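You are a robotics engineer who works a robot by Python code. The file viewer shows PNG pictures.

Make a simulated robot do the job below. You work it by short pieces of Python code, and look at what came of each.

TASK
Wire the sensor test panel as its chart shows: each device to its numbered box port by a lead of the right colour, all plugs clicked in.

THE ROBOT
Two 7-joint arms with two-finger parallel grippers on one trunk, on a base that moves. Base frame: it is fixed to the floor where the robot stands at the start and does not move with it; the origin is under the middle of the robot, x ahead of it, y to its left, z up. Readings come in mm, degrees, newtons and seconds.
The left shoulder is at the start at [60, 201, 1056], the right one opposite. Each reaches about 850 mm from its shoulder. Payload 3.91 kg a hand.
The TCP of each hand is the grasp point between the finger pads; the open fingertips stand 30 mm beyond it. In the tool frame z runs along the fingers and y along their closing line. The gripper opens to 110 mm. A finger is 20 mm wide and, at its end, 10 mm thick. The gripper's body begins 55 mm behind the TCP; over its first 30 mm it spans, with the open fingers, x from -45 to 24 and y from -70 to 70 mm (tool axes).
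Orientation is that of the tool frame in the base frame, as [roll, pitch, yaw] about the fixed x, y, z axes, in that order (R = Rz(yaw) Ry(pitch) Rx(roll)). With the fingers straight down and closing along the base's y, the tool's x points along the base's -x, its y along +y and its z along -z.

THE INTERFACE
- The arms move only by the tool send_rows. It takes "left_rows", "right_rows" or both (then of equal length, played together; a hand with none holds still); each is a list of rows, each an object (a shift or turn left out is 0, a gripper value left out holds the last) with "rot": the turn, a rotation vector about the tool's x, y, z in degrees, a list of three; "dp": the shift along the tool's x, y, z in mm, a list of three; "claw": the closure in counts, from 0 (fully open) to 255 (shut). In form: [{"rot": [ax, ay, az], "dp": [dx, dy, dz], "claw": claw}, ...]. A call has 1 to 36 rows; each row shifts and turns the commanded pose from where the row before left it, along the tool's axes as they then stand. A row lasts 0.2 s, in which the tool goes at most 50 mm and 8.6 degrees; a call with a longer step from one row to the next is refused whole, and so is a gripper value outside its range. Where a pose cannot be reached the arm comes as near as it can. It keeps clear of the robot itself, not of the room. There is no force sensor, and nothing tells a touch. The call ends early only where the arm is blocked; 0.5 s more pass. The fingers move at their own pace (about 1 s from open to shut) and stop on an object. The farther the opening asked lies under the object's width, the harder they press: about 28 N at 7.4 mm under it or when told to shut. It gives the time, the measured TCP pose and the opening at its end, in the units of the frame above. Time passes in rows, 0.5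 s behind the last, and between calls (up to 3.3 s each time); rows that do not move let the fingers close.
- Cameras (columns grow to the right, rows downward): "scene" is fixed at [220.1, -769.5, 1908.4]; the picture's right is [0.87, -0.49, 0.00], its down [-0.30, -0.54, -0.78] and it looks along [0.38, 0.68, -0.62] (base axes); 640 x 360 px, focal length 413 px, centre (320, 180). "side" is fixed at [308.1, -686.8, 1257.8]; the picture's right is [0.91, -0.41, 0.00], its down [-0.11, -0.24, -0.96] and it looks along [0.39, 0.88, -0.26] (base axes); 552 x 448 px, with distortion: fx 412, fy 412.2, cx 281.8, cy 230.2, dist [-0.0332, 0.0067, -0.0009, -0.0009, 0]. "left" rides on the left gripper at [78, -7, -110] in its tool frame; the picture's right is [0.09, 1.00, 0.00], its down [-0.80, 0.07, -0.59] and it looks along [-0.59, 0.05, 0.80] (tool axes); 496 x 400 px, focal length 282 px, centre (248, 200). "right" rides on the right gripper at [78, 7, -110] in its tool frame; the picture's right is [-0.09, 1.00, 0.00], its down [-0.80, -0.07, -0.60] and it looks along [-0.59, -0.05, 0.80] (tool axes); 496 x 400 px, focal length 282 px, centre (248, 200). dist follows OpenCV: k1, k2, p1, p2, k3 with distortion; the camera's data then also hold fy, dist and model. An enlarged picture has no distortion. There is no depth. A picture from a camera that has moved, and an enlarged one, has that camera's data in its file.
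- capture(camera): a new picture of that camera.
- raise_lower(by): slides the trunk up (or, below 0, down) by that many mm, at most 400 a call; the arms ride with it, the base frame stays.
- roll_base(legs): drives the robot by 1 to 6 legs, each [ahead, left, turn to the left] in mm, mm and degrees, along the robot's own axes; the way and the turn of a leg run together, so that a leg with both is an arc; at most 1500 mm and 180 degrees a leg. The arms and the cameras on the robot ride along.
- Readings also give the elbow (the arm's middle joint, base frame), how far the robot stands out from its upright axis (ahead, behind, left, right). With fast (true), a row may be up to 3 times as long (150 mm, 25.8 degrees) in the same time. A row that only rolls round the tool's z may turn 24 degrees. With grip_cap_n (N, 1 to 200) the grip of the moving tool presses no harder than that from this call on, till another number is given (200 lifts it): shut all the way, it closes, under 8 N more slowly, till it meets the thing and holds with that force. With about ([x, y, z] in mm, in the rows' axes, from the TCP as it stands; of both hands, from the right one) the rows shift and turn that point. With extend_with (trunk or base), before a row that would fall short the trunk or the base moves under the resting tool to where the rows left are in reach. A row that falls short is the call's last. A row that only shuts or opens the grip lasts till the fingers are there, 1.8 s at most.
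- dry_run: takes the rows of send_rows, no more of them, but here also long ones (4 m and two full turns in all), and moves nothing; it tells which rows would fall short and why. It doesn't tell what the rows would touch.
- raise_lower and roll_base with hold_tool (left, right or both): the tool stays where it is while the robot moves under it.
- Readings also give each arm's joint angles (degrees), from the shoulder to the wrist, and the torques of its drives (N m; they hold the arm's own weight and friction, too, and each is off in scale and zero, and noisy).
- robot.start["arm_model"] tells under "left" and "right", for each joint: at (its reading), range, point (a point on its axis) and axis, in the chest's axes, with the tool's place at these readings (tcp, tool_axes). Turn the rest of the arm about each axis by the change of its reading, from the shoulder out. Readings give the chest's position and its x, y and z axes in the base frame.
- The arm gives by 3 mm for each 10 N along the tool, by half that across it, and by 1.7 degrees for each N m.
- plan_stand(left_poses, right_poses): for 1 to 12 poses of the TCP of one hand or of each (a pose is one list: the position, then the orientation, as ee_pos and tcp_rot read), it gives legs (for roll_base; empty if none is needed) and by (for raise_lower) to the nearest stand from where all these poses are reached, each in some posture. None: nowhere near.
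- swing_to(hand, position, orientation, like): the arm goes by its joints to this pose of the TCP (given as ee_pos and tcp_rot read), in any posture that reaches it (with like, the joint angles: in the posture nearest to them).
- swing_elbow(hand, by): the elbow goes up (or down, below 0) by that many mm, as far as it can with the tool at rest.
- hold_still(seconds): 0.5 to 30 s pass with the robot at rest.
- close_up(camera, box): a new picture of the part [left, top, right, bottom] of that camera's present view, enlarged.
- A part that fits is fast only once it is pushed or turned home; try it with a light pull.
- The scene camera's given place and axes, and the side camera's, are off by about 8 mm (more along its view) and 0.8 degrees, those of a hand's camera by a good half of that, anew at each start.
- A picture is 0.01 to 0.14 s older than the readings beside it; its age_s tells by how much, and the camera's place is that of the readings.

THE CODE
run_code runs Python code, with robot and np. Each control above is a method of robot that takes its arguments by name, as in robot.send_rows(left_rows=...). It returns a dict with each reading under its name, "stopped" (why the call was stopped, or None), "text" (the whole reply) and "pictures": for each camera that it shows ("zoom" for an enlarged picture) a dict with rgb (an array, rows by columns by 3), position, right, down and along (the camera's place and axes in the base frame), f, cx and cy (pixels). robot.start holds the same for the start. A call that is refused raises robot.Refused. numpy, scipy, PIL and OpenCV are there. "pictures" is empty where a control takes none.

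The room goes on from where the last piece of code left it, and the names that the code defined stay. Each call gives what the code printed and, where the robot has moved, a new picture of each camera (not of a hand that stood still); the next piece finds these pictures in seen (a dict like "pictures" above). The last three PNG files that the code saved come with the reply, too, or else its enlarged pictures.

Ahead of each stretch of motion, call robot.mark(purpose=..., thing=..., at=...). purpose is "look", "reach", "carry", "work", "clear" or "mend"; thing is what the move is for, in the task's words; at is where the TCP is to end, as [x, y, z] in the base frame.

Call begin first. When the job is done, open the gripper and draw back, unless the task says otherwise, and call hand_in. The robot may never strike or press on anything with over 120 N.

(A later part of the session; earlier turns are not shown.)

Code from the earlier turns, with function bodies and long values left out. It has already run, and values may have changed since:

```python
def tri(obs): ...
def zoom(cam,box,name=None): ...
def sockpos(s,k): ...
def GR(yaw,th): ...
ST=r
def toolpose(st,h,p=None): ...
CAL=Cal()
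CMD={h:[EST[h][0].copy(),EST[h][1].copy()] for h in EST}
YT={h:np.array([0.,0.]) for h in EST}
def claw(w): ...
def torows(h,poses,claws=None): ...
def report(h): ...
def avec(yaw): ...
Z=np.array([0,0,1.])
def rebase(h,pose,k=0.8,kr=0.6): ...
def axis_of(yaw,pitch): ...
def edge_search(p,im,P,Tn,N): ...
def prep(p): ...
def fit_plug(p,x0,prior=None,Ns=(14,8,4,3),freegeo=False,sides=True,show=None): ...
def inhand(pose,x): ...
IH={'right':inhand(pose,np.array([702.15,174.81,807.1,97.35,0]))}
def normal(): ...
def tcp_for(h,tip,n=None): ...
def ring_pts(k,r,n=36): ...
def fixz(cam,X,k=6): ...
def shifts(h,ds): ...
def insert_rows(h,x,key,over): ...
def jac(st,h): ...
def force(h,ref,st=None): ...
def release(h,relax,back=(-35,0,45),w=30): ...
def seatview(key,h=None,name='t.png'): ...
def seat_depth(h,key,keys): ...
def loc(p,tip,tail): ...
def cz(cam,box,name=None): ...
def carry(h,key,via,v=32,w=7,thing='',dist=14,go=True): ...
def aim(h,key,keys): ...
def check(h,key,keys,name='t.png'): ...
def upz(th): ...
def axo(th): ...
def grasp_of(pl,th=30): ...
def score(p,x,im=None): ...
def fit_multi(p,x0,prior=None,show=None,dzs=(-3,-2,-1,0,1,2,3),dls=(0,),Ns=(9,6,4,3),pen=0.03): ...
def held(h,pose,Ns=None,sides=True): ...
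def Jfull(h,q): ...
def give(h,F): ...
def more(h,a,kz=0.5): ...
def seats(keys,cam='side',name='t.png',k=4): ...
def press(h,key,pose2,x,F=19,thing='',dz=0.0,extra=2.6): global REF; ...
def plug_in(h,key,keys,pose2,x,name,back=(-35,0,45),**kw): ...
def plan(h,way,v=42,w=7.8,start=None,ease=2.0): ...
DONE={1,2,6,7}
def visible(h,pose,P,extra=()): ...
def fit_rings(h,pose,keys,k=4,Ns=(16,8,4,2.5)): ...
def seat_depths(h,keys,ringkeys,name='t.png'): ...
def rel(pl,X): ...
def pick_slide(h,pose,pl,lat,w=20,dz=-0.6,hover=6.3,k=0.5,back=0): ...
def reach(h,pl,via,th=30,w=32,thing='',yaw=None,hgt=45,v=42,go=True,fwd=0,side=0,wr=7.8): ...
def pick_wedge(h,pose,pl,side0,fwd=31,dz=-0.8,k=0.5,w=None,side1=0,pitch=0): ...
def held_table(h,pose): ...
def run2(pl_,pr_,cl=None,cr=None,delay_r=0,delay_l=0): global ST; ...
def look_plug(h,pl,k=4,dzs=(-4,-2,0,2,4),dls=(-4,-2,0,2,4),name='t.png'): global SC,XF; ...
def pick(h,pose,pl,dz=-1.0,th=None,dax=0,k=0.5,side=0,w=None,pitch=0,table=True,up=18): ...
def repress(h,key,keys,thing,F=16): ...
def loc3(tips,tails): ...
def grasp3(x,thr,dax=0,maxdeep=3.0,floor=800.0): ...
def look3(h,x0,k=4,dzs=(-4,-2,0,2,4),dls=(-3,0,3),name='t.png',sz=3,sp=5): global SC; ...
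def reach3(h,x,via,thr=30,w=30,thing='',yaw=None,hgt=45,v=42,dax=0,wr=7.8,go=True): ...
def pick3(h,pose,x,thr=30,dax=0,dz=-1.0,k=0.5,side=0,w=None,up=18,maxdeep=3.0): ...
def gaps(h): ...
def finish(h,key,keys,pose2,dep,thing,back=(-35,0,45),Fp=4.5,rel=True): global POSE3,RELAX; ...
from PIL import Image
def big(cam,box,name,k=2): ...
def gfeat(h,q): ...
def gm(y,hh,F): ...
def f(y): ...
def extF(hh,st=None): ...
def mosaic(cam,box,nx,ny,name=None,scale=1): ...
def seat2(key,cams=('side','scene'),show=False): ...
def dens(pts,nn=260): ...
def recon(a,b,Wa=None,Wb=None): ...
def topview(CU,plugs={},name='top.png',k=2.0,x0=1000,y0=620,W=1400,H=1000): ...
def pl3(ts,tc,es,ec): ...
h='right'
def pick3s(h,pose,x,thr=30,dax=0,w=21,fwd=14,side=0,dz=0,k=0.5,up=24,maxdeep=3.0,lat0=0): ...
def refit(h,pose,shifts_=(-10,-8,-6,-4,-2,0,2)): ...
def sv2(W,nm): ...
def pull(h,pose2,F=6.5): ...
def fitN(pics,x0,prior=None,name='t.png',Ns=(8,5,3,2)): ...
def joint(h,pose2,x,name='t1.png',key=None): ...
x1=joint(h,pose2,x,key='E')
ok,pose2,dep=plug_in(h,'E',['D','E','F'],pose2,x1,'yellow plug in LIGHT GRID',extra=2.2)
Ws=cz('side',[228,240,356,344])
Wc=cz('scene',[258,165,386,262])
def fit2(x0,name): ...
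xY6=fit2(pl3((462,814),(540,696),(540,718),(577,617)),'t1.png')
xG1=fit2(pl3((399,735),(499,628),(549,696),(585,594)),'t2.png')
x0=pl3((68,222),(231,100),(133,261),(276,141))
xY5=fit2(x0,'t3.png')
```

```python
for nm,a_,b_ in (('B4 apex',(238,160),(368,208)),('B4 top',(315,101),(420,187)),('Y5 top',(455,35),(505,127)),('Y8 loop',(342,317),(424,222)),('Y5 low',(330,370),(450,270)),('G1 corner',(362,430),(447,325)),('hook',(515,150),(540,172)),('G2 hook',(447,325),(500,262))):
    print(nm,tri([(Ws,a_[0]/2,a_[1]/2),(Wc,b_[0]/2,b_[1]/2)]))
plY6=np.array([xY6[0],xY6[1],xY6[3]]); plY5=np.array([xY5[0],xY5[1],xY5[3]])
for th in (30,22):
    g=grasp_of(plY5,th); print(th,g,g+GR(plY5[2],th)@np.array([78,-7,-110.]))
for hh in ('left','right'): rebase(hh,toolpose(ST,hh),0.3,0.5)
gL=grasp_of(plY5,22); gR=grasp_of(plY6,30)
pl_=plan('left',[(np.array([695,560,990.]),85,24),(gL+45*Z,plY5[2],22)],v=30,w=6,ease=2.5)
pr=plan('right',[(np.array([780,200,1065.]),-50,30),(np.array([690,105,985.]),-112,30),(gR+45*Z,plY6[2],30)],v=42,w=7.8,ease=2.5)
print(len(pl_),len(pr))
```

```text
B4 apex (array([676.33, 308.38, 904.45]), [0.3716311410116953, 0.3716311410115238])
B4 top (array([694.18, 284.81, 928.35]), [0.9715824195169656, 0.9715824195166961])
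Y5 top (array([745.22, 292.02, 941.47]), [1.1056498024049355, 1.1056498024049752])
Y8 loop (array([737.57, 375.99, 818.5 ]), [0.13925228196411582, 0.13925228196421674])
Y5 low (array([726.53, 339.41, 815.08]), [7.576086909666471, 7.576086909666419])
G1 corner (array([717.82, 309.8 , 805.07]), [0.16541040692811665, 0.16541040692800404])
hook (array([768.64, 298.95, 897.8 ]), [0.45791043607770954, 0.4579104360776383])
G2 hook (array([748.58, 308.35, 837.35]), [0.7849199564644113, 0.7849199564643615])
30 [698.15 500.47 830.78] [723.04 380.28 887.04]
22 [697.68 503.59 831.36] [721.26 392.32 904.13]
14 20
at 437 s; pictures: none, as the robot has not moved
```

```python
gL=grasp_of(plY5,27)
pl_=plan('left',[(np.array([695,560,990.]),85,28),(gL+45*Z,plY5[2],27)],v=24,w=5,ease=2.5)
robot.mark(purpose='reach',thing='free plugs of the yellow leads of ports 5 and 6',at=[float(a) for a in gL])
if run2(pl_,pr,claw(28),claw(26),delay_l=max(0,len(pr)-len(pl_))):
    poseL,plY5b=look_plug('left',plY5,name='t1.png'); poseR,plY6b=look_plug('right',plY6,name='t2.png')
```

```text
20 every row is in reach
left t 442.6 cmd [697.98 501.59 876.07] [98.43 27.  ] meas-cmd [ 0.21 -0.67 -0.04] [ 0.2  -0.23  0.05] gap 27.3 
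   q [-44.5, 58.7, -46.0, 98.5, -9.2, 48.4, 117.0] tq [-4.65, -13.01, -2.28, -3.77, -0.28, 0.27, 0.0] chest z 1056.8
right t 442.6 cmd [669.03  85.5  875.78] [-136.29   30.  ] meas-cmd [ 1.78  1.12 -1.69] [0.04 0.17 0.21] gap 25.8 
   q [-43.0, 67.3, -59.5, 92.8, 13.8, 65.6, 127.8] tq [-5.76, -14.4, -3.61, -3.19, -0.5, 0.43, 0.06] chest z 1056.8
plug [692.16 539.38 807.58  98.91  -0.52] 0.24 score 19.3 was [692.46 538.82  98.43]
plug [ 641.75   59.93  806.74 -138.45   -4.85] 0.38 score 18.6 was [ 641.01   58.72 -136.29]
at 443 s; pictures: scene, right, left, side, t1.png, t2.png
```

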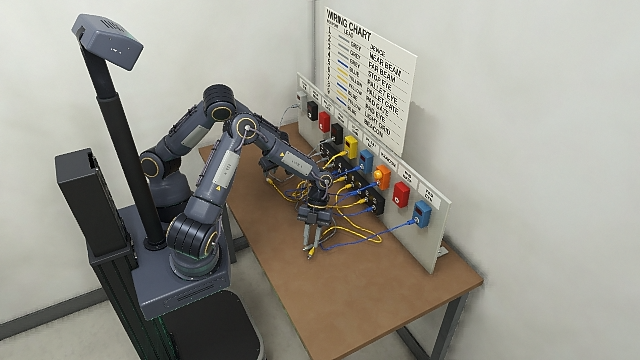

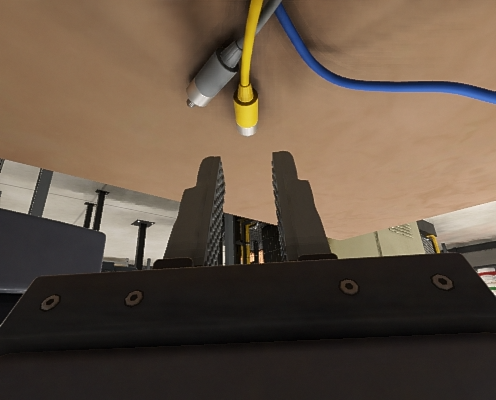

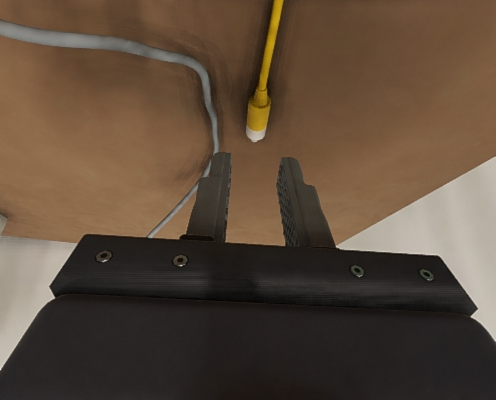

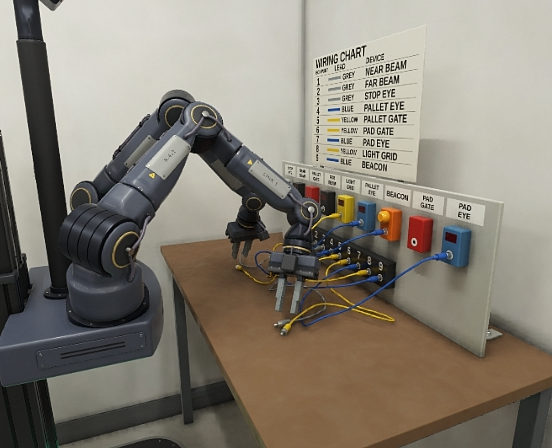

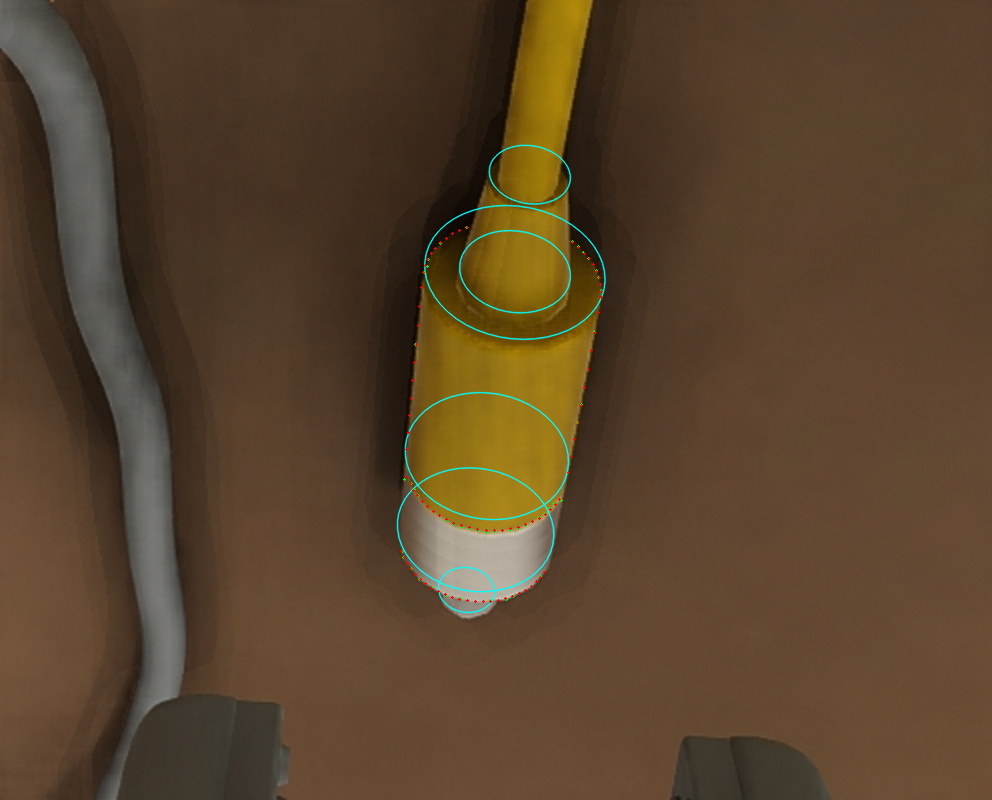

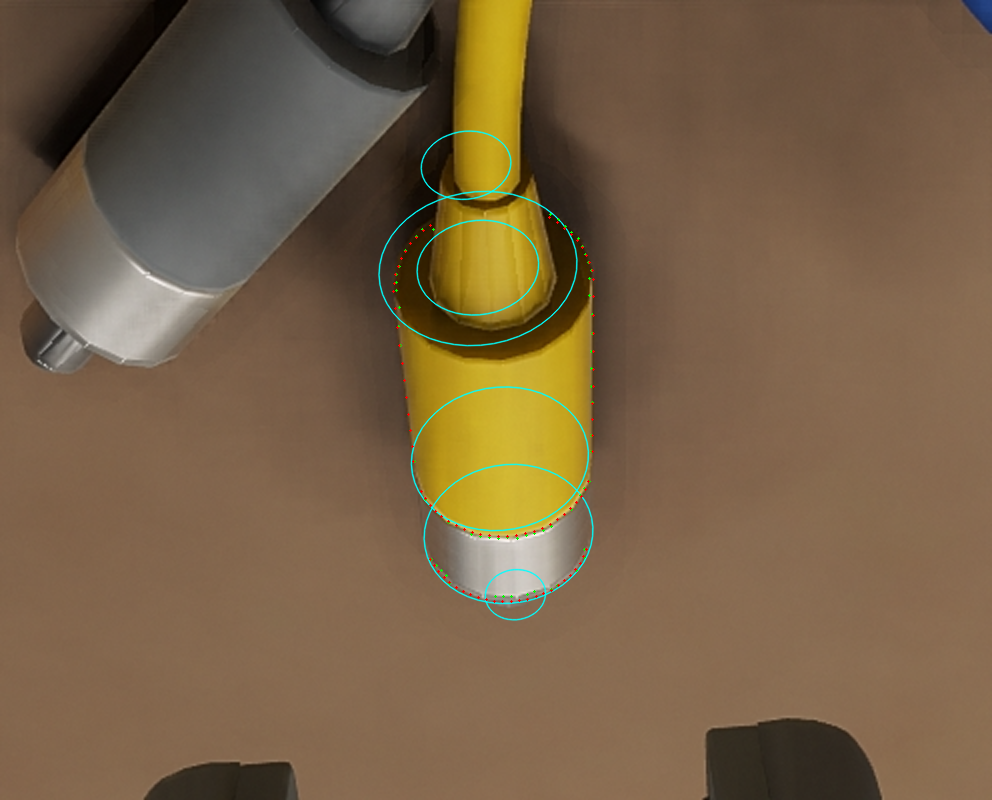

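```python
poseR,xr=look3('right',np.array([641.8,60,805.6,-138.4,-6.]),name='t2.png',sz=1,sp=3)
def prep_pick(h,pose,x,thr,dax=0,side=0,dz=0,k=0.5,up=18,maxdeep=3.0):
    rebase(h,pose,k,0.5); yaw=x[3]+360*round((YT[h][0]-x[3])/360); P,R,t,deep=grasp3(x,thr,dax,maxdeep); th=thr+x[4]
    IH[h]=(t,R.T@axis_of(x[3],x[4])); g=P+dz*Z+side*avec(x[3]+90)
    ps=plan(h,[(g+[0,0,up],yaw,th),(g,yaw,th)],v=16,w=5); print(h,g,'deep',round(deep,1)); return ps
def run2c(L,Rr,cl,cr):
    global ST
    kw=dict(left_rows=torows('left',L,cl),right_rows=torows('right',Rr,cr)); t=robot.dry_run(**kw)['text']; print(len(L),t)
    if not t.startswith('every'): return False
    ST=robot.send_rows(**kw)
    for hh,ps in (('left',L),('right',Rr)): CMD[hh]=[ps[-1][0].copy(),ps[-1][1].copy()]; YT[hh]=ps[-1][2].copy(); report(hh)
    if ST['stopped']: print('STOPPED',ST['text'])
    return True
xl=np.array([plY5b[0],plY5b[1],CAL.ZP,plY5b[2],0])
L=prep_pick('left',poseL,xl,27,dz=-0.6); Rr=prep_pick('right',poseR,xr,32,dax=-1.0,side=1.0)
m=max(len(L),len(Rr))+1; L+=[L[-1]]*(m-len(L)); Rr+=[Rr[-1]]*(m-len(Rr))
if run2c(L,Rr,[claw(22)]*(m-1)+[255],[claw(20)]*(m-1)+[255]):
    ims=[]
    for hh in ('left','right'):
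        pose=toolpose(ST,hh,zoom(hh,[0,0,496,400])); xx,rms,im=held(hh,pose); ih=inhand(pose,xx); print(hh,xx,rms,ih,'planned',IH[hh],extF(hh)[0]); ims.append(im[:,200:800])
        if np.linalg.norm(ih[0]-IH[hh][0])<4.5: IH[hh]=ih
        gaps(hh)
    Image.fromarray(np.hstack(ims)).save('held.png')
```

```text
plug [ 641.59   59.78  806.6  -138.42   -4.79] 0.47 score 18.7 was [ 641.8   60.   805.6 -138.4   -6. ]
left [697.99 502.2  830.47] deep -0.0
right [669.61  83.29 831.08] deep 2.1
6 every row is in reach
left t 444.7 cmd [697.99 502.2  830.47] [98.91 27.  ] meas-cmd [1.7  0.94 0.41] [0.29 0.09 0.11] gap 12.7 
   q [-40.7, 63.9, -43.2, 97.5, -9.3, 44.0, 119.5] tq [-4.12, -12.17, -1.99, -2.71, -0.09, -0.25, 0.03] chest z 1054.6
right t 444.7 cmd [669.61  83.29 831.08] [-138.42   27.21] meas-cmd [ 1.82 -0.28  0.32] [-0.11 -0.02  0.19] gap 13.3 
   q [-39.2, 70.0, -56.7, 93.7, 17.5, 59.0, 128.2] tq [-5.64, -14.62, -3.75, -2.4, -0.4, 0.34, 0.06] chest z 1054.6
left [693.71 540.9  805.95  98.53   0.43] 0.26917352105131676 (array([-22.14,   0.04,  39.04]), array([-0.89, -0.01,  0.45])) planned (array([-22.65,  -0.  ,  38.44]), array([-0.89,  0.  ,  0.45])) [ 1.19  1.45 -6.21]
front corner gap 6.1 gap at lamp height 16.7
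right [ 644.18   58.97  807.08 -138.17   -4.27] 0.471335949993951 (array([-20.88,   0.2 ,  37.68]), array([-0.85,  0.  ,  0.52])) planned (array([-21.32,  -0.  ,  38.49]), array([-0.85,  0.  ,  0.53])) [-0.19 -0.03  0.22]
front corner gap 4.5 gap at lamp height 18.4
at 445 s; pictures: scene, right, left, side, t2.png, held.png
```

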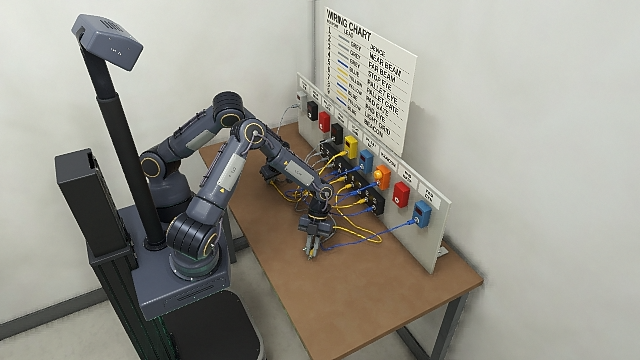

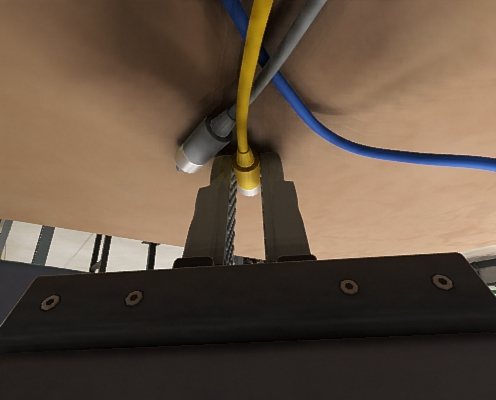

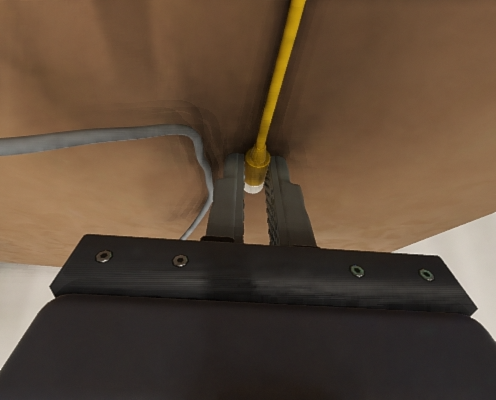

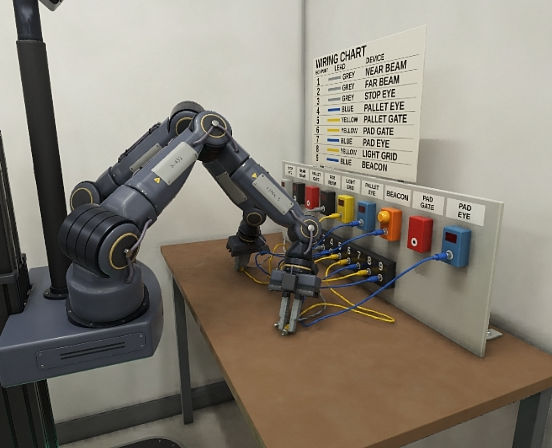

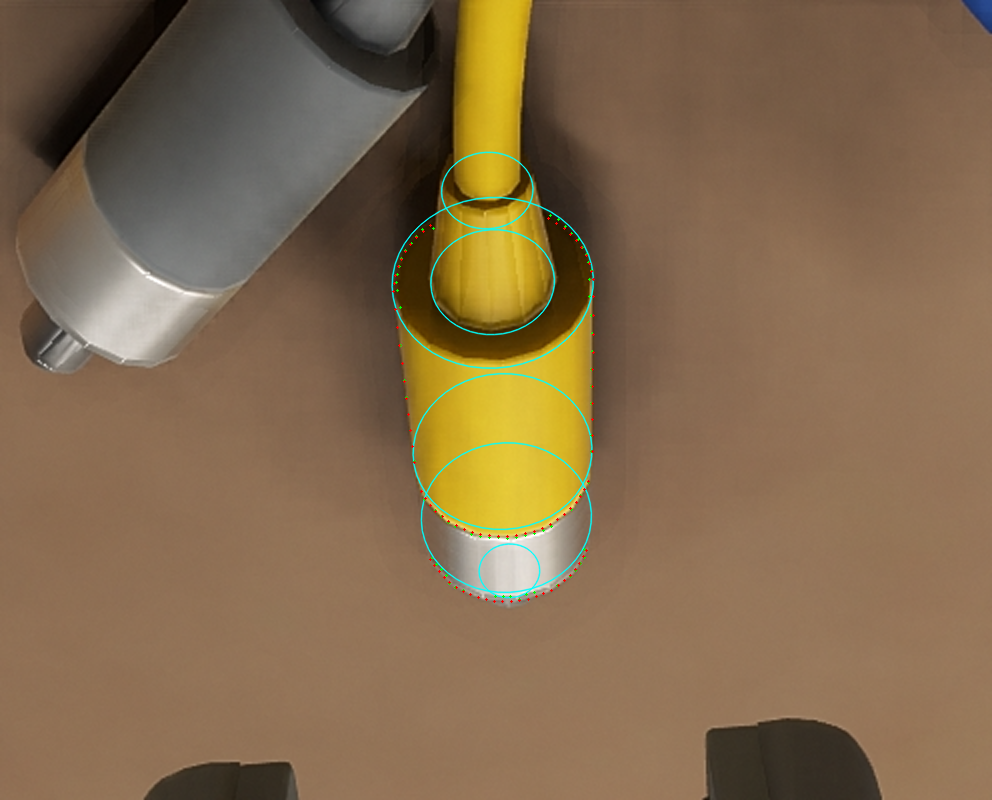

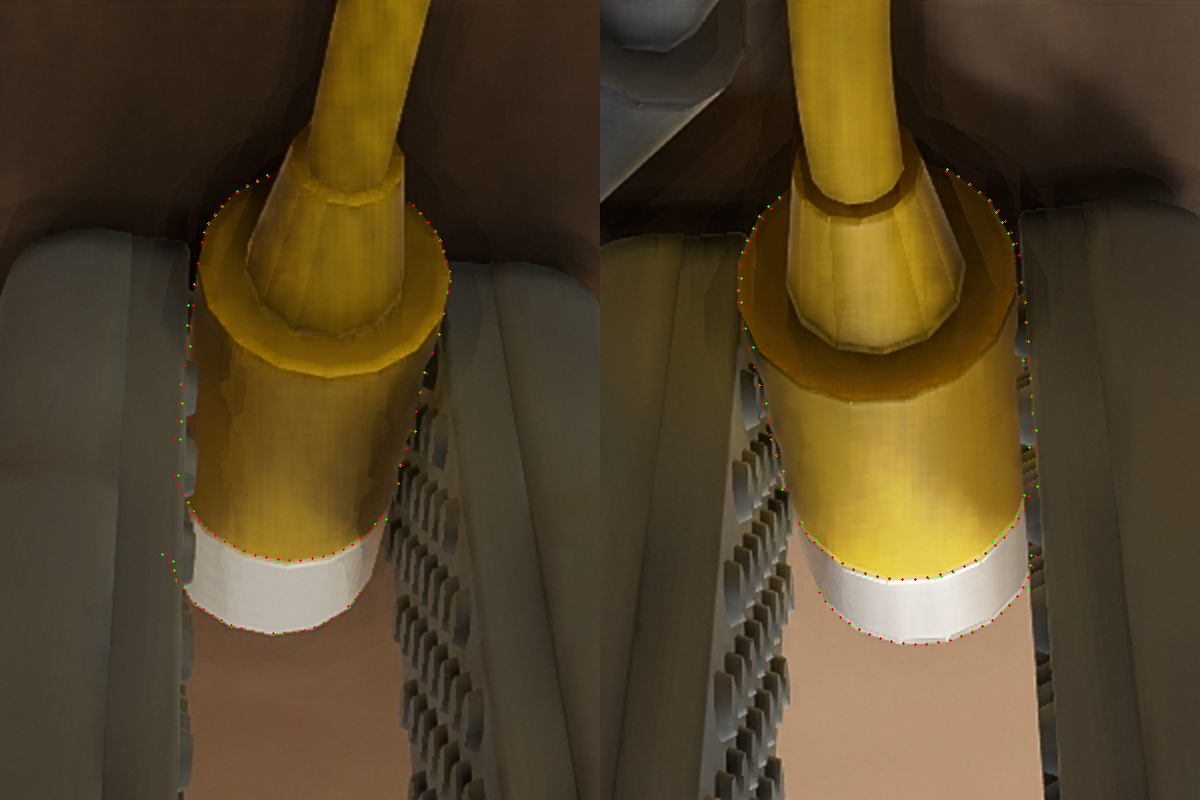

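```python
def cplan(h,key,via,v=32,w=7,dist=14):
    S=sockpos(CAL.SP,key); n=normal(); P,yw,tl=tcp_for(h,S-dist*n+0.3*Z)
    way=[(np.array(p,float),y,t) for p,y,t in via]+[(P-28*n+[0,0,2],yw+np.clip((via[-1][1]-yw)*0.1,-4,4),tl),(P,yw,tl)]
    return plan(h,way,v=v,w=w,ease=3),P
L,PLt=cplan('left','C',[((700,512,885),93,27),((735,540,995),55,27),((815,528,1045),14,27)],v=24,w=6.2)
Rr,PRt=cplan('right','H',[((675,75,890),-128,28),((735,30,1000),-72,31),((820,0,1045),-16,32)],v=30,w=7.8); print(len(L),len(Rr))
robot.mark(purpose='carry',thing='yellow leads to PALLET GATE and PAD GATE',at=[float(a) for a in PLt])
if run2(L,Rr):
    print(extF('left')[0],extF('right')[0])
    pose2,x=aim('left','C',['B','C','D']); x1=joint('left',pose2,x,key='C')
    Ws=cz('side',[228,200,376,344]); sv2(Ws,'z1.png')
```

```text
22 23
23 every row is in reach
left t 449.9 cmd [ 894.63  519.18 1025.16] [-0.07 26.84] meas-cmd [ 0.86 -0.34  0.21] [0.15 0.29 0.54] gap 12.7 
   q [-12.5, 40.1, -12.9, 71.6, -17.2, 43.9, 9.7] tq [-5.5, -14.78, 1.34, -6.99, -0.07, -0.57, 0.01] chest z 1055.7
right t 449.9 cmd [ 888.85   -4.72 1021.54] [-0.69 31.5 ] meas-cmd [ 0.49 -0.56  0.05] [-0.15 -0.31 -0.08] gap 13.3 
   q [-4.0, 35.2, -16.6, 75.9, -7.3, 35.3, -7.0] tq [-6.11, -15.31, 0.87, -6.21, -0.06, -0.58, 0.1] chest z 1055.7
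[ 0.68  0.24 -0.01] [-0.39 -0.11  0.59]
rings: d [-0.05 -0.01  0.01 -1.48 -0.87 -0.06] med res px 0.23 n {'B': 36, 'C': 9, 'D': 24}
tip depth -13.5 lat [-0.   -0.21 -1.43] yaw,pitch [ 0.39 -0.13] rms 0.28 
  inhand [-22.69   0.32  39.94] was [-22.14   0.04  39.04] pose-cmd [-0.27 -0.88 -0.98]
[(-4.5, 40), (-4.0, 39), (-3.5, 37), (-3.0, 40), (-2.5, 52), (-2.0, 70), (-1.5, 92), (-1.0, 107), (-0.5, 104), (0.0, 89), (0.5, 69), (1.0, 59), (1.5, 54), (2.0, 48), (2.5, 47), (3.0, 46), (3.5, 43), (4.0, 41), (4.5, 41)]
joint -14.44 [-0.   -0.25 -1.05] [ 0.53 -0.7 ] [-22.02   0.3   39.18]
at 450 s; pictures: scene, right, left, side, t.png, t1.png, z1.png
```

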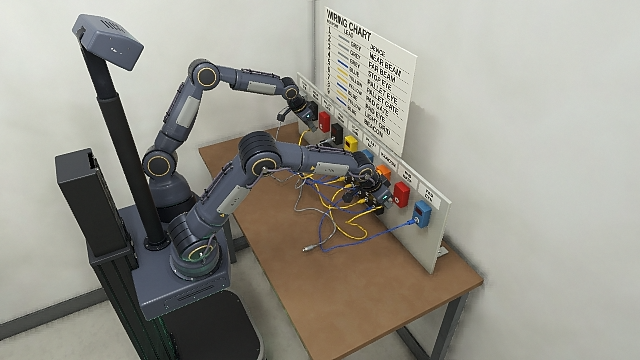

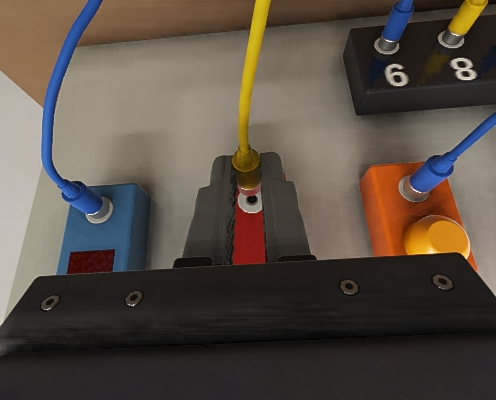

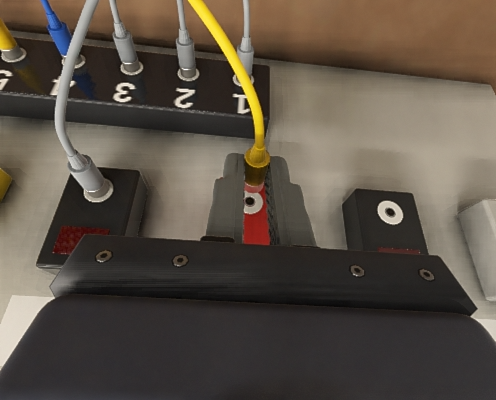

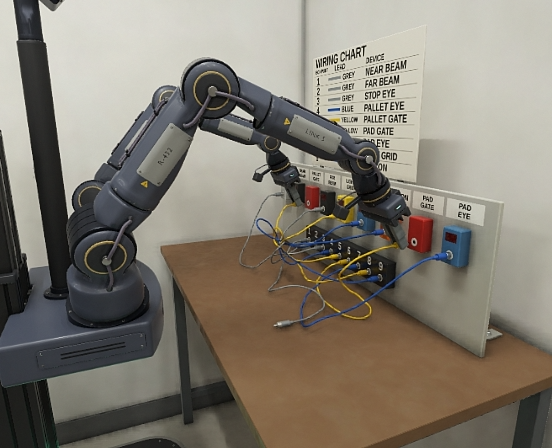

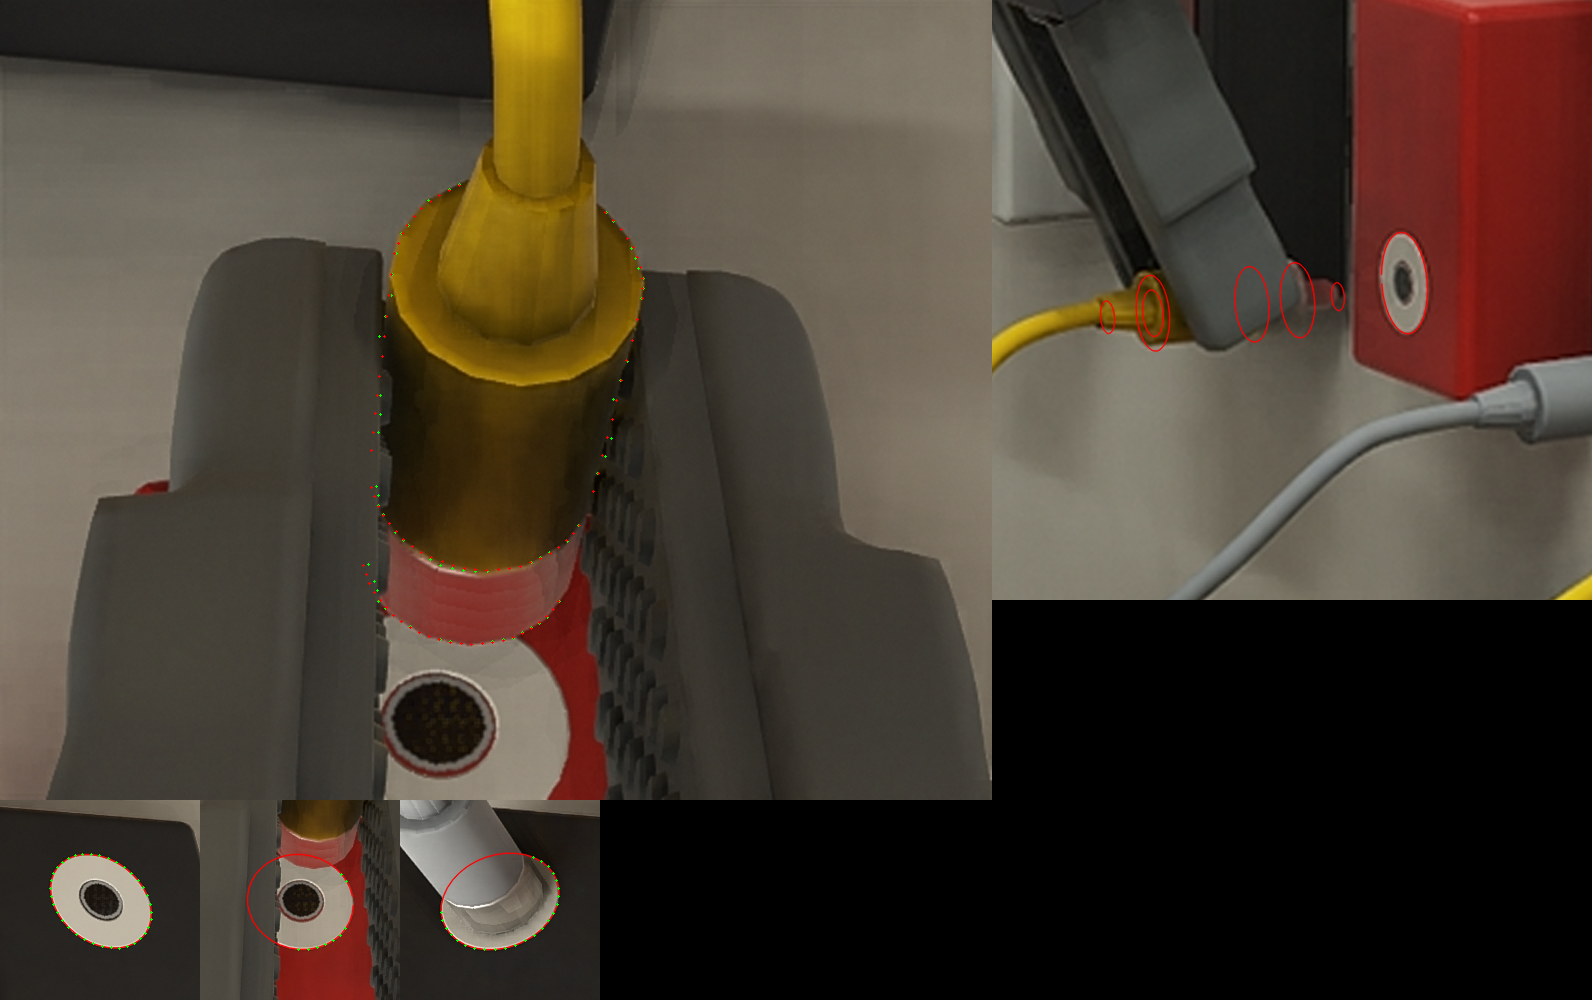

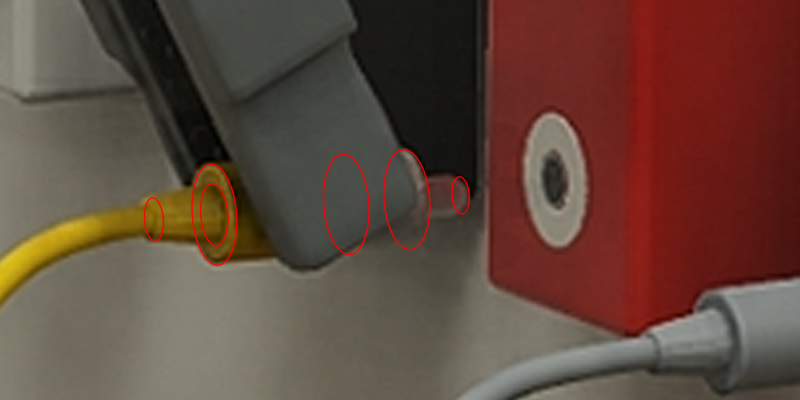

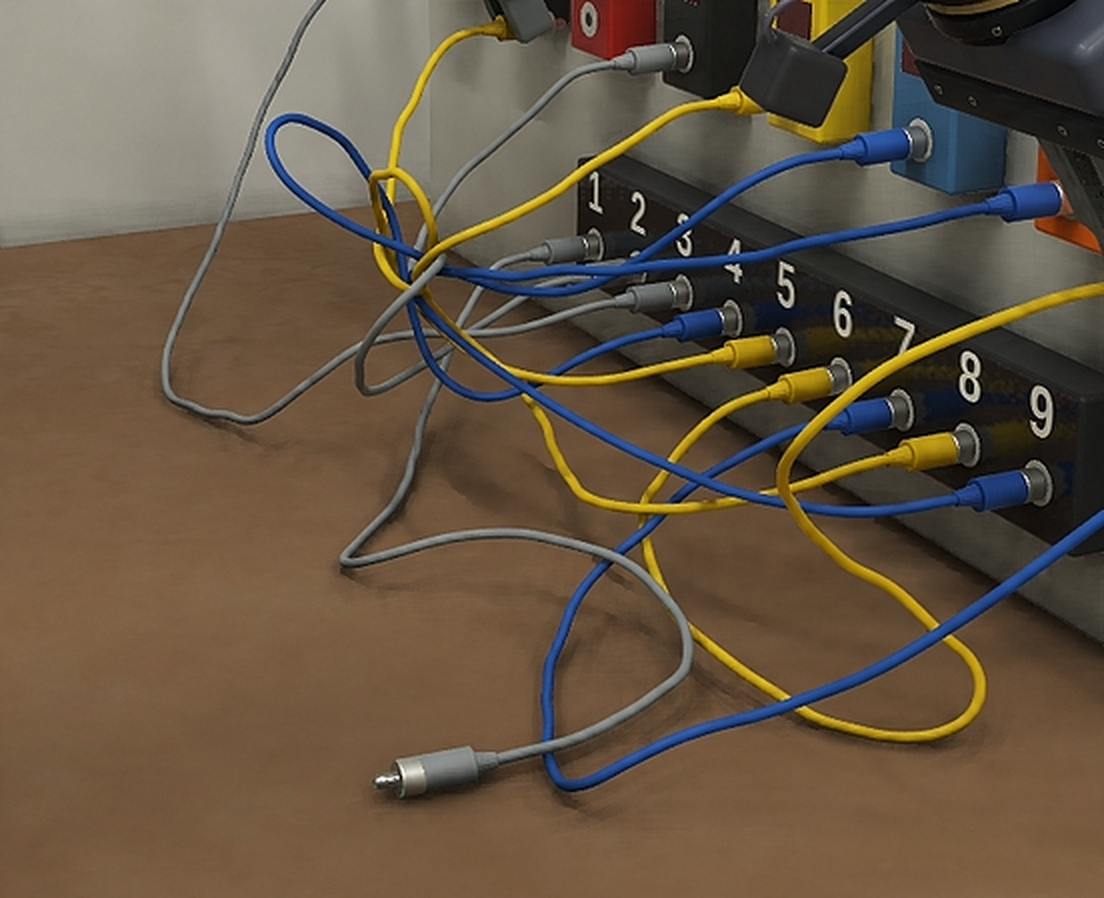

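```python
h='left'
ok,pose2,dep=plug_in(h,'C',['B','C','D'],pose2,x1,'yellow plug in PALLET GATE',extra=2.0); print(ok,dep)
if ok: DONE.add('C')
```

```text
give [ 7.07 -0.71  4.55]
left t 452.2 cmd [ 926.57  517.54 1030.  ] [-0.07 26.84] meas-cmd [-6.45  1.54 -3.44] [ 0.18  1.66 -0.03] gap 12.7 
   q [-10.6, 45.2, -11.4, 61.8, -15.7, 49.8, 7.1] tq [-7.23, -20.5, 2.07, -14.43, -0.39, -4.58, 0.0] chest z 1054.8
rings: d [-0.06 -0.01  0.04 -1.84 -1.17 -0.43] med res px 0.24 n {'B': 36, 'C': 5, 'D': 23}
depth if centred 8.8 | raw 9.76 lat [ 0.   0.3 -0.6] yaw,pitch [-0.1  -2.83] rms 0.46 
  inhand [-22.08   0.3   39.82] was [-22.02   0.3   39.18] pose-cmd [-7.69  1.42 -4.21] force (array([15.16, -0.2 ,  7.9 ]), 20.1)
left t 453.0 cmd [ 915.66  519.13 1023.95] [-0.07 26.84] meas-cmd [4.71 1.08 0.57] [-0.01 -0.38  0.06] gap 12.6 
   q [-10.9, 43.5, -11.8, 65.4, -16.2, 45.7, 7.8] tq [-4.89, -15.66, 0.51, -4.92, -0.16, 0.76, 0.03] chest z 1055.5
pull force [-5.5  1.6 -0.6]
rings: d [-0.06 -0.01  0.01 -2.64 -1.51 -0.11] med res px 0.21 n {'B': 36, 'C': 5, 'D': 24}
depth if centred 8.96 | raw 10.22 lat [ 0.    0.27 -0.72] yaw,pitch [-0.22 -0.2 ] rms 0.44 
  inhand [-22.42   0.27  40.  ] was [-22.02   0.3   39.18] pose-cmd [ 2.35 -0.14  0.66] force (array([-6.81,  1.35,  0.53]), -6.5)
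left t 454.6 cmd [ 882.75  519.03 1069.79] [-0.07 26.84] meas-cmd [ 1.75  2.74 -0.8 ] [ 0.23  0.13 -0.04] gap 30.7 
   q [-14.0, 35.9, -12.6, 70.5, -17.4, 49.4, 8.7] tq [-5.07, -13.63, 1.64, -7.11, 0.07, -0.39, -0.03] chest z 1055.4
rings: d [ 0.01 -0.03  0.06 -1.47 -1.05  0.4 ] med res px 0.25 n {'B': 36, 'C': 27, 'D': 24}
socket C depth 8.39 yaw,pitch [ 1.62 -0.5 ] rms 0.49
True 8.795445212765594
at 455 s; pictures: scene, left, side, t1.png, t2.png, t3.png
```

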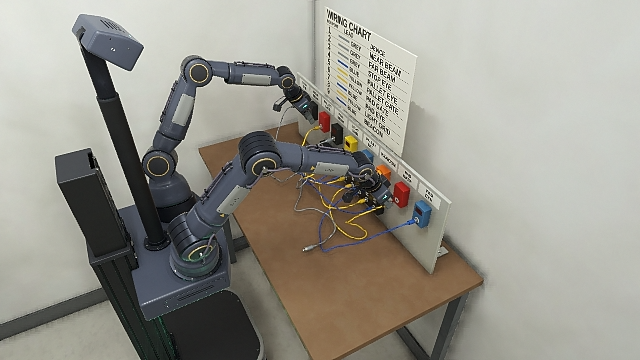

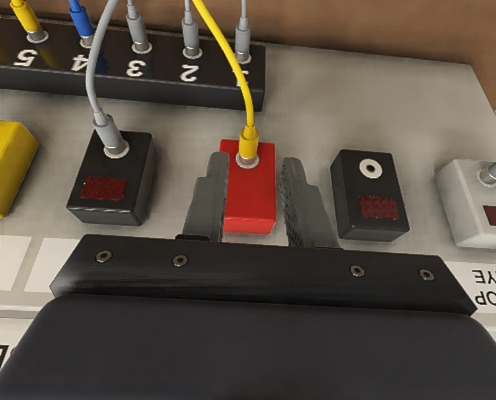

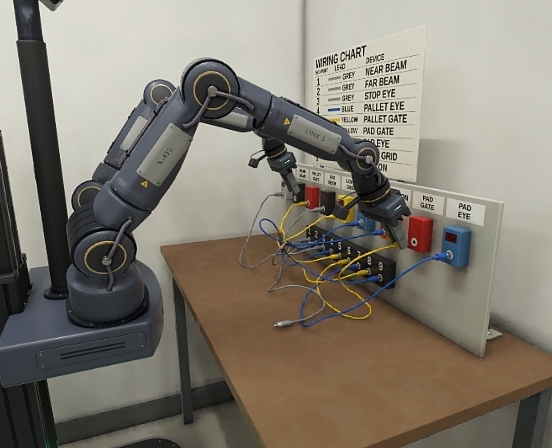

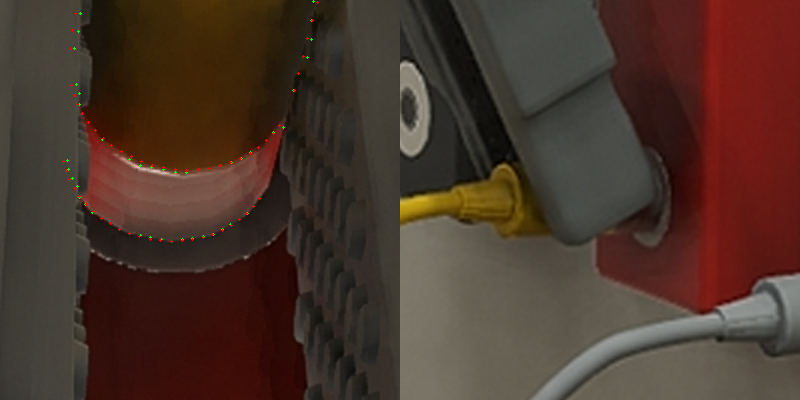

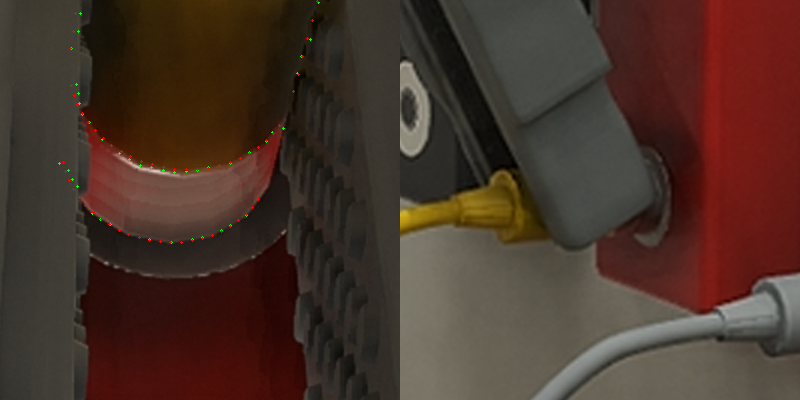

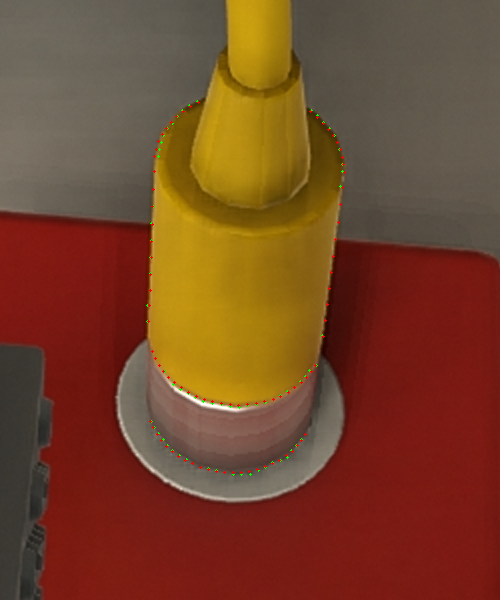

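```python
h='right'
pose2,x=aim(h,'H',['G','H','I']); x1=joint(h,pose2,x,key='H')
```

```text
rings: d [-0.03  0.    0.06 -0.94  0.02 -0.26] med res px 0.01 n {'G': 24, 'H': 9, 'I': 17}
tip depth -12.5 lat [-0.   -0.16 -0.44] yaw,pitch [-1.09  1.66] rms 0.5 
  inhand [-22.51  -0.19  39.62] was [-20.88   0.2   37.68] pose-cmd [-0.95  0.31 -0.04]
[(-4.5, 8), (-4.0, 9), (-3.5, 11), (-3.0, 12), (-2.5, 14), (-2.0, 18), (-1.5, 24), (-1.0, 36), (-0.5, 61), (0.0, 78), (0.5, 88), (1.0, 77), (1.5, 57), (2.0, 44), (2.5, 37), (3.0, 34), (3.5, 33), (4.0, 32), (4.5, 29)]
joint -12.0 [-0.   -0.18 -0.56] [-1.05  1.97] [-22.87  -0.21  39.99]
at 455 s; pictures: t.png, t1.png
```

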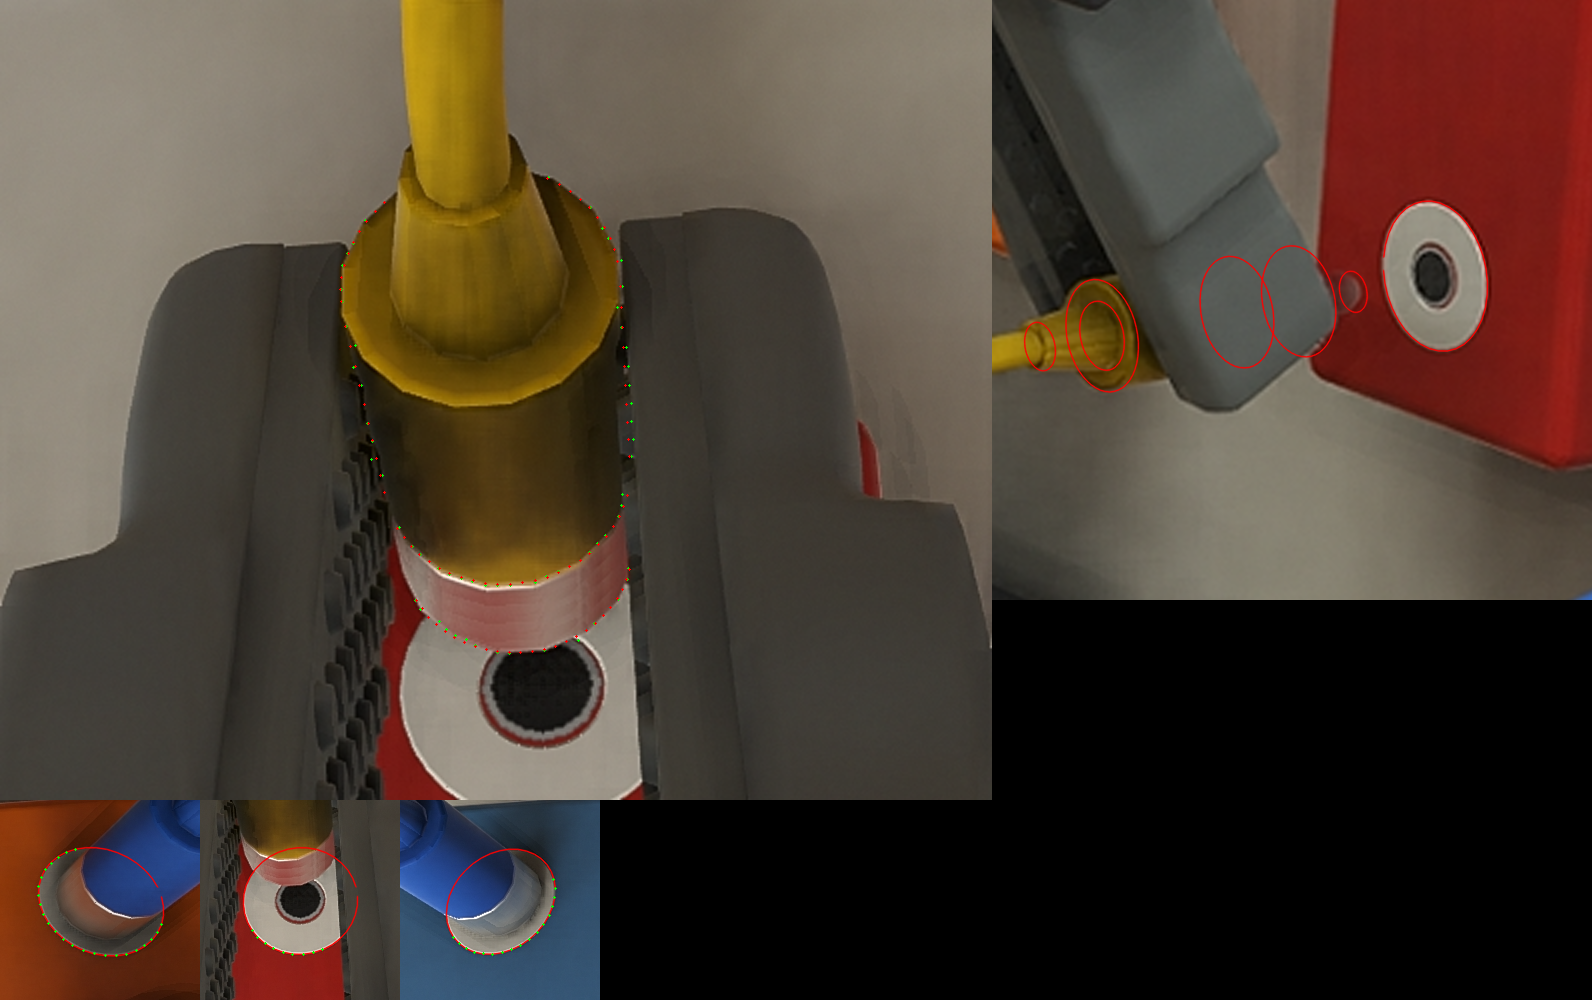

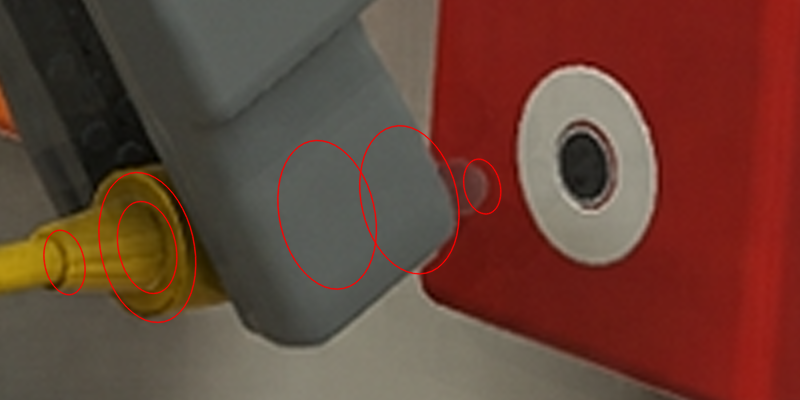

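```python
ok,pose2,dep=plug_in(h,'H',['G','H','I'],pose2,x,'yellow plug in PAD GATE',extra=2.3); print(ok,dep)
if ok: DONE.add('H')
```

```text
give [ 6.48 -0.22  4.95]
right t 456.6 cmd [ 917.89   -4.73 1027.15] [-0.69 31.5 ] meas-cmd [-5.85  0.24 -3.46] [-0.05  1.48  0.03] gap 13.3 
   q [-2.8, 39.9, -15.8, 67.0, -6.4, 41.3, -7.5] tq [-7.97, -20.13, 2.42, -14.27, 0.23, -4.56, 0.03] chest z 1054.7
rings: d [ 0.05  0.    0.02 -1.26  0.46  0.03] med res px 0.23 n {'G': 23, 'H': 6, 'I': 17}
depth if centred 8.86 | raw 9.21 lat [-0.   -0.01 -0.17] yaw,pitch [-0.89 -0.83] rms 0.53 
  inhand [-22.04  -0.14  39.45] was [-22.51  -0.19  39.62] pose-cmd [-7.12  0.03 -4.21] force (array([14.81, -1.14,  8.14]), 20.9)
right t 457.3 cmd [ 907.8    -4.62 1021.04] [-0.69 31.5 ] meas-cmd [ 2.59 -0.21  2.51] [-0.03 -0.4   0.01] gap 13.3 
   q [-3.0, 38.7, -15.8, 69.8, -6.6, 37.8, -7.4] tq [-6.01, -14.98, 0.57, -5.84, -0.06, -0.28, 0.08] chest z 1056.5
pull force [-0.78 -0.09 -0.94]
rings: d [-0.    0.01  0.04 -0.79  0.27 -0.8 ] med res px 0.24 n {'G': 24, 'H': 6, 'I': 17}
depth if centred 8.96 | raw 9.47 lat [-0.   -0.06 -0.22] yaw,pitch [-0.85  1.48] rms 0.53 
  inhand [-22.36  -0.13  39.61] was [-22.51  -0.19  39.62] pose-cmd [ 2.13 -0.08  0.77] force (array([-1.73, -0.07,  0.01]), -1.7)
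right t 459.0 cmd [ 874.79   -4.66 1066.95] [-0.69 31.5 ] meas-cmd [-0.17  0.33  2.06] [ 0.04 -0.09 -0.04] gap 29.7 
   q [-6.3, 30.3, -17.0, 75.3, -8.4, 41.4, -6.2] tq [-4.72, -13.16, 1.32, -6.64, 0.04, -0.5, 0.02] chest z 1056.4
rings: d [ 0.04  0.    0.03 -1.42  0.63  0.18] med res px 0.05 n {'G': 23, 'H': 26, 'I': 20}
socket H depth 8.36 yaw,pitch [-0.75  0.07] rms 0.38
True 8.857747065958378
at 459 s; pictures: scene, right, side, t1.png, t2.png, t3.png
```

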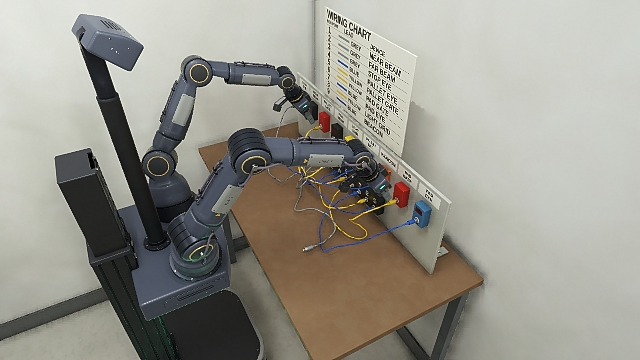

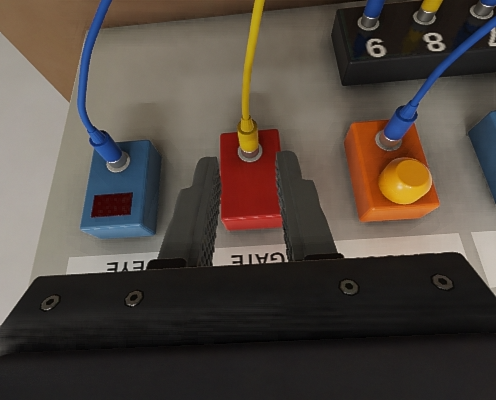

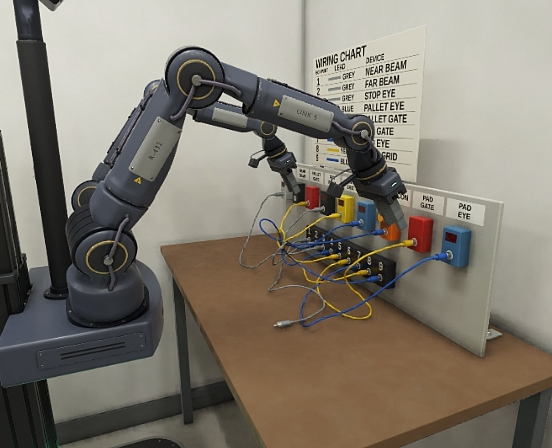

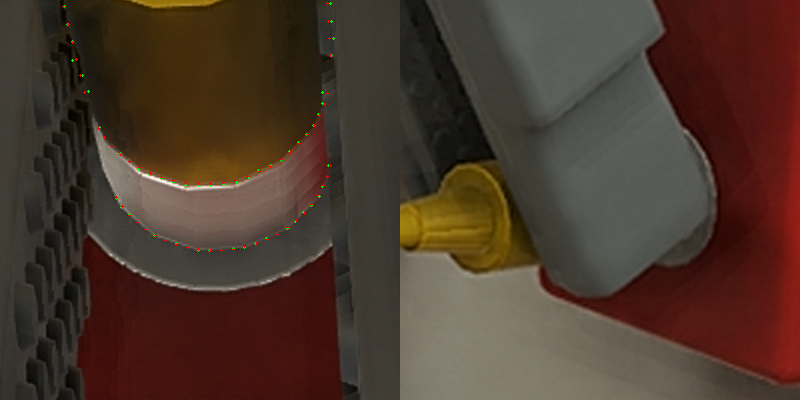

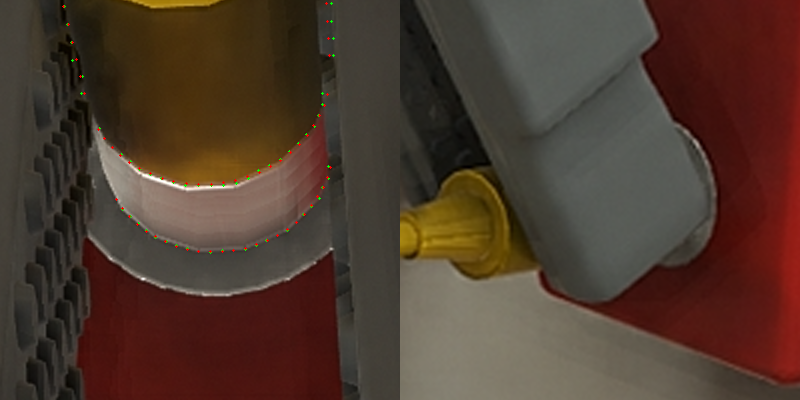

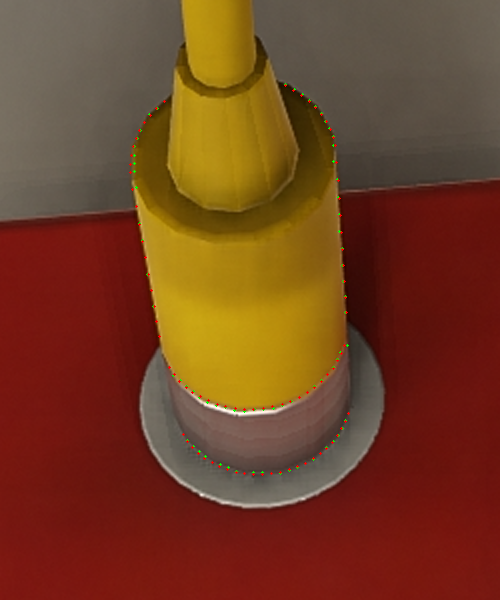

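```python
print(seat_depths(h,['I','G'],['G','H','I'],'t1.png'))
seats([4,5,6,7,8,9,'H','I','C','D'],name='t2.png')
Ws=cz('side',[250,240,378,344]); Wc=cz('scene',[280,165,408,262]); sv2(Ws,'z1.png')
```

```text
rings: d [ 0.04  0.    0.03 -1.41  0.62  0.17] med res px 0.22 n {'G': 23, 'H': 23, 'I': 20}
socket I depth 9.22 yaw,pitch [-2.95  3.34] rms 0.45
socket G depth 8.5 yaw,pitch [-0.32 -0.32] rms 0.52
{'I': 9.22, 'G': 8.5}
at 459 s; pictures: t1.png, t2.png, z1.png
```

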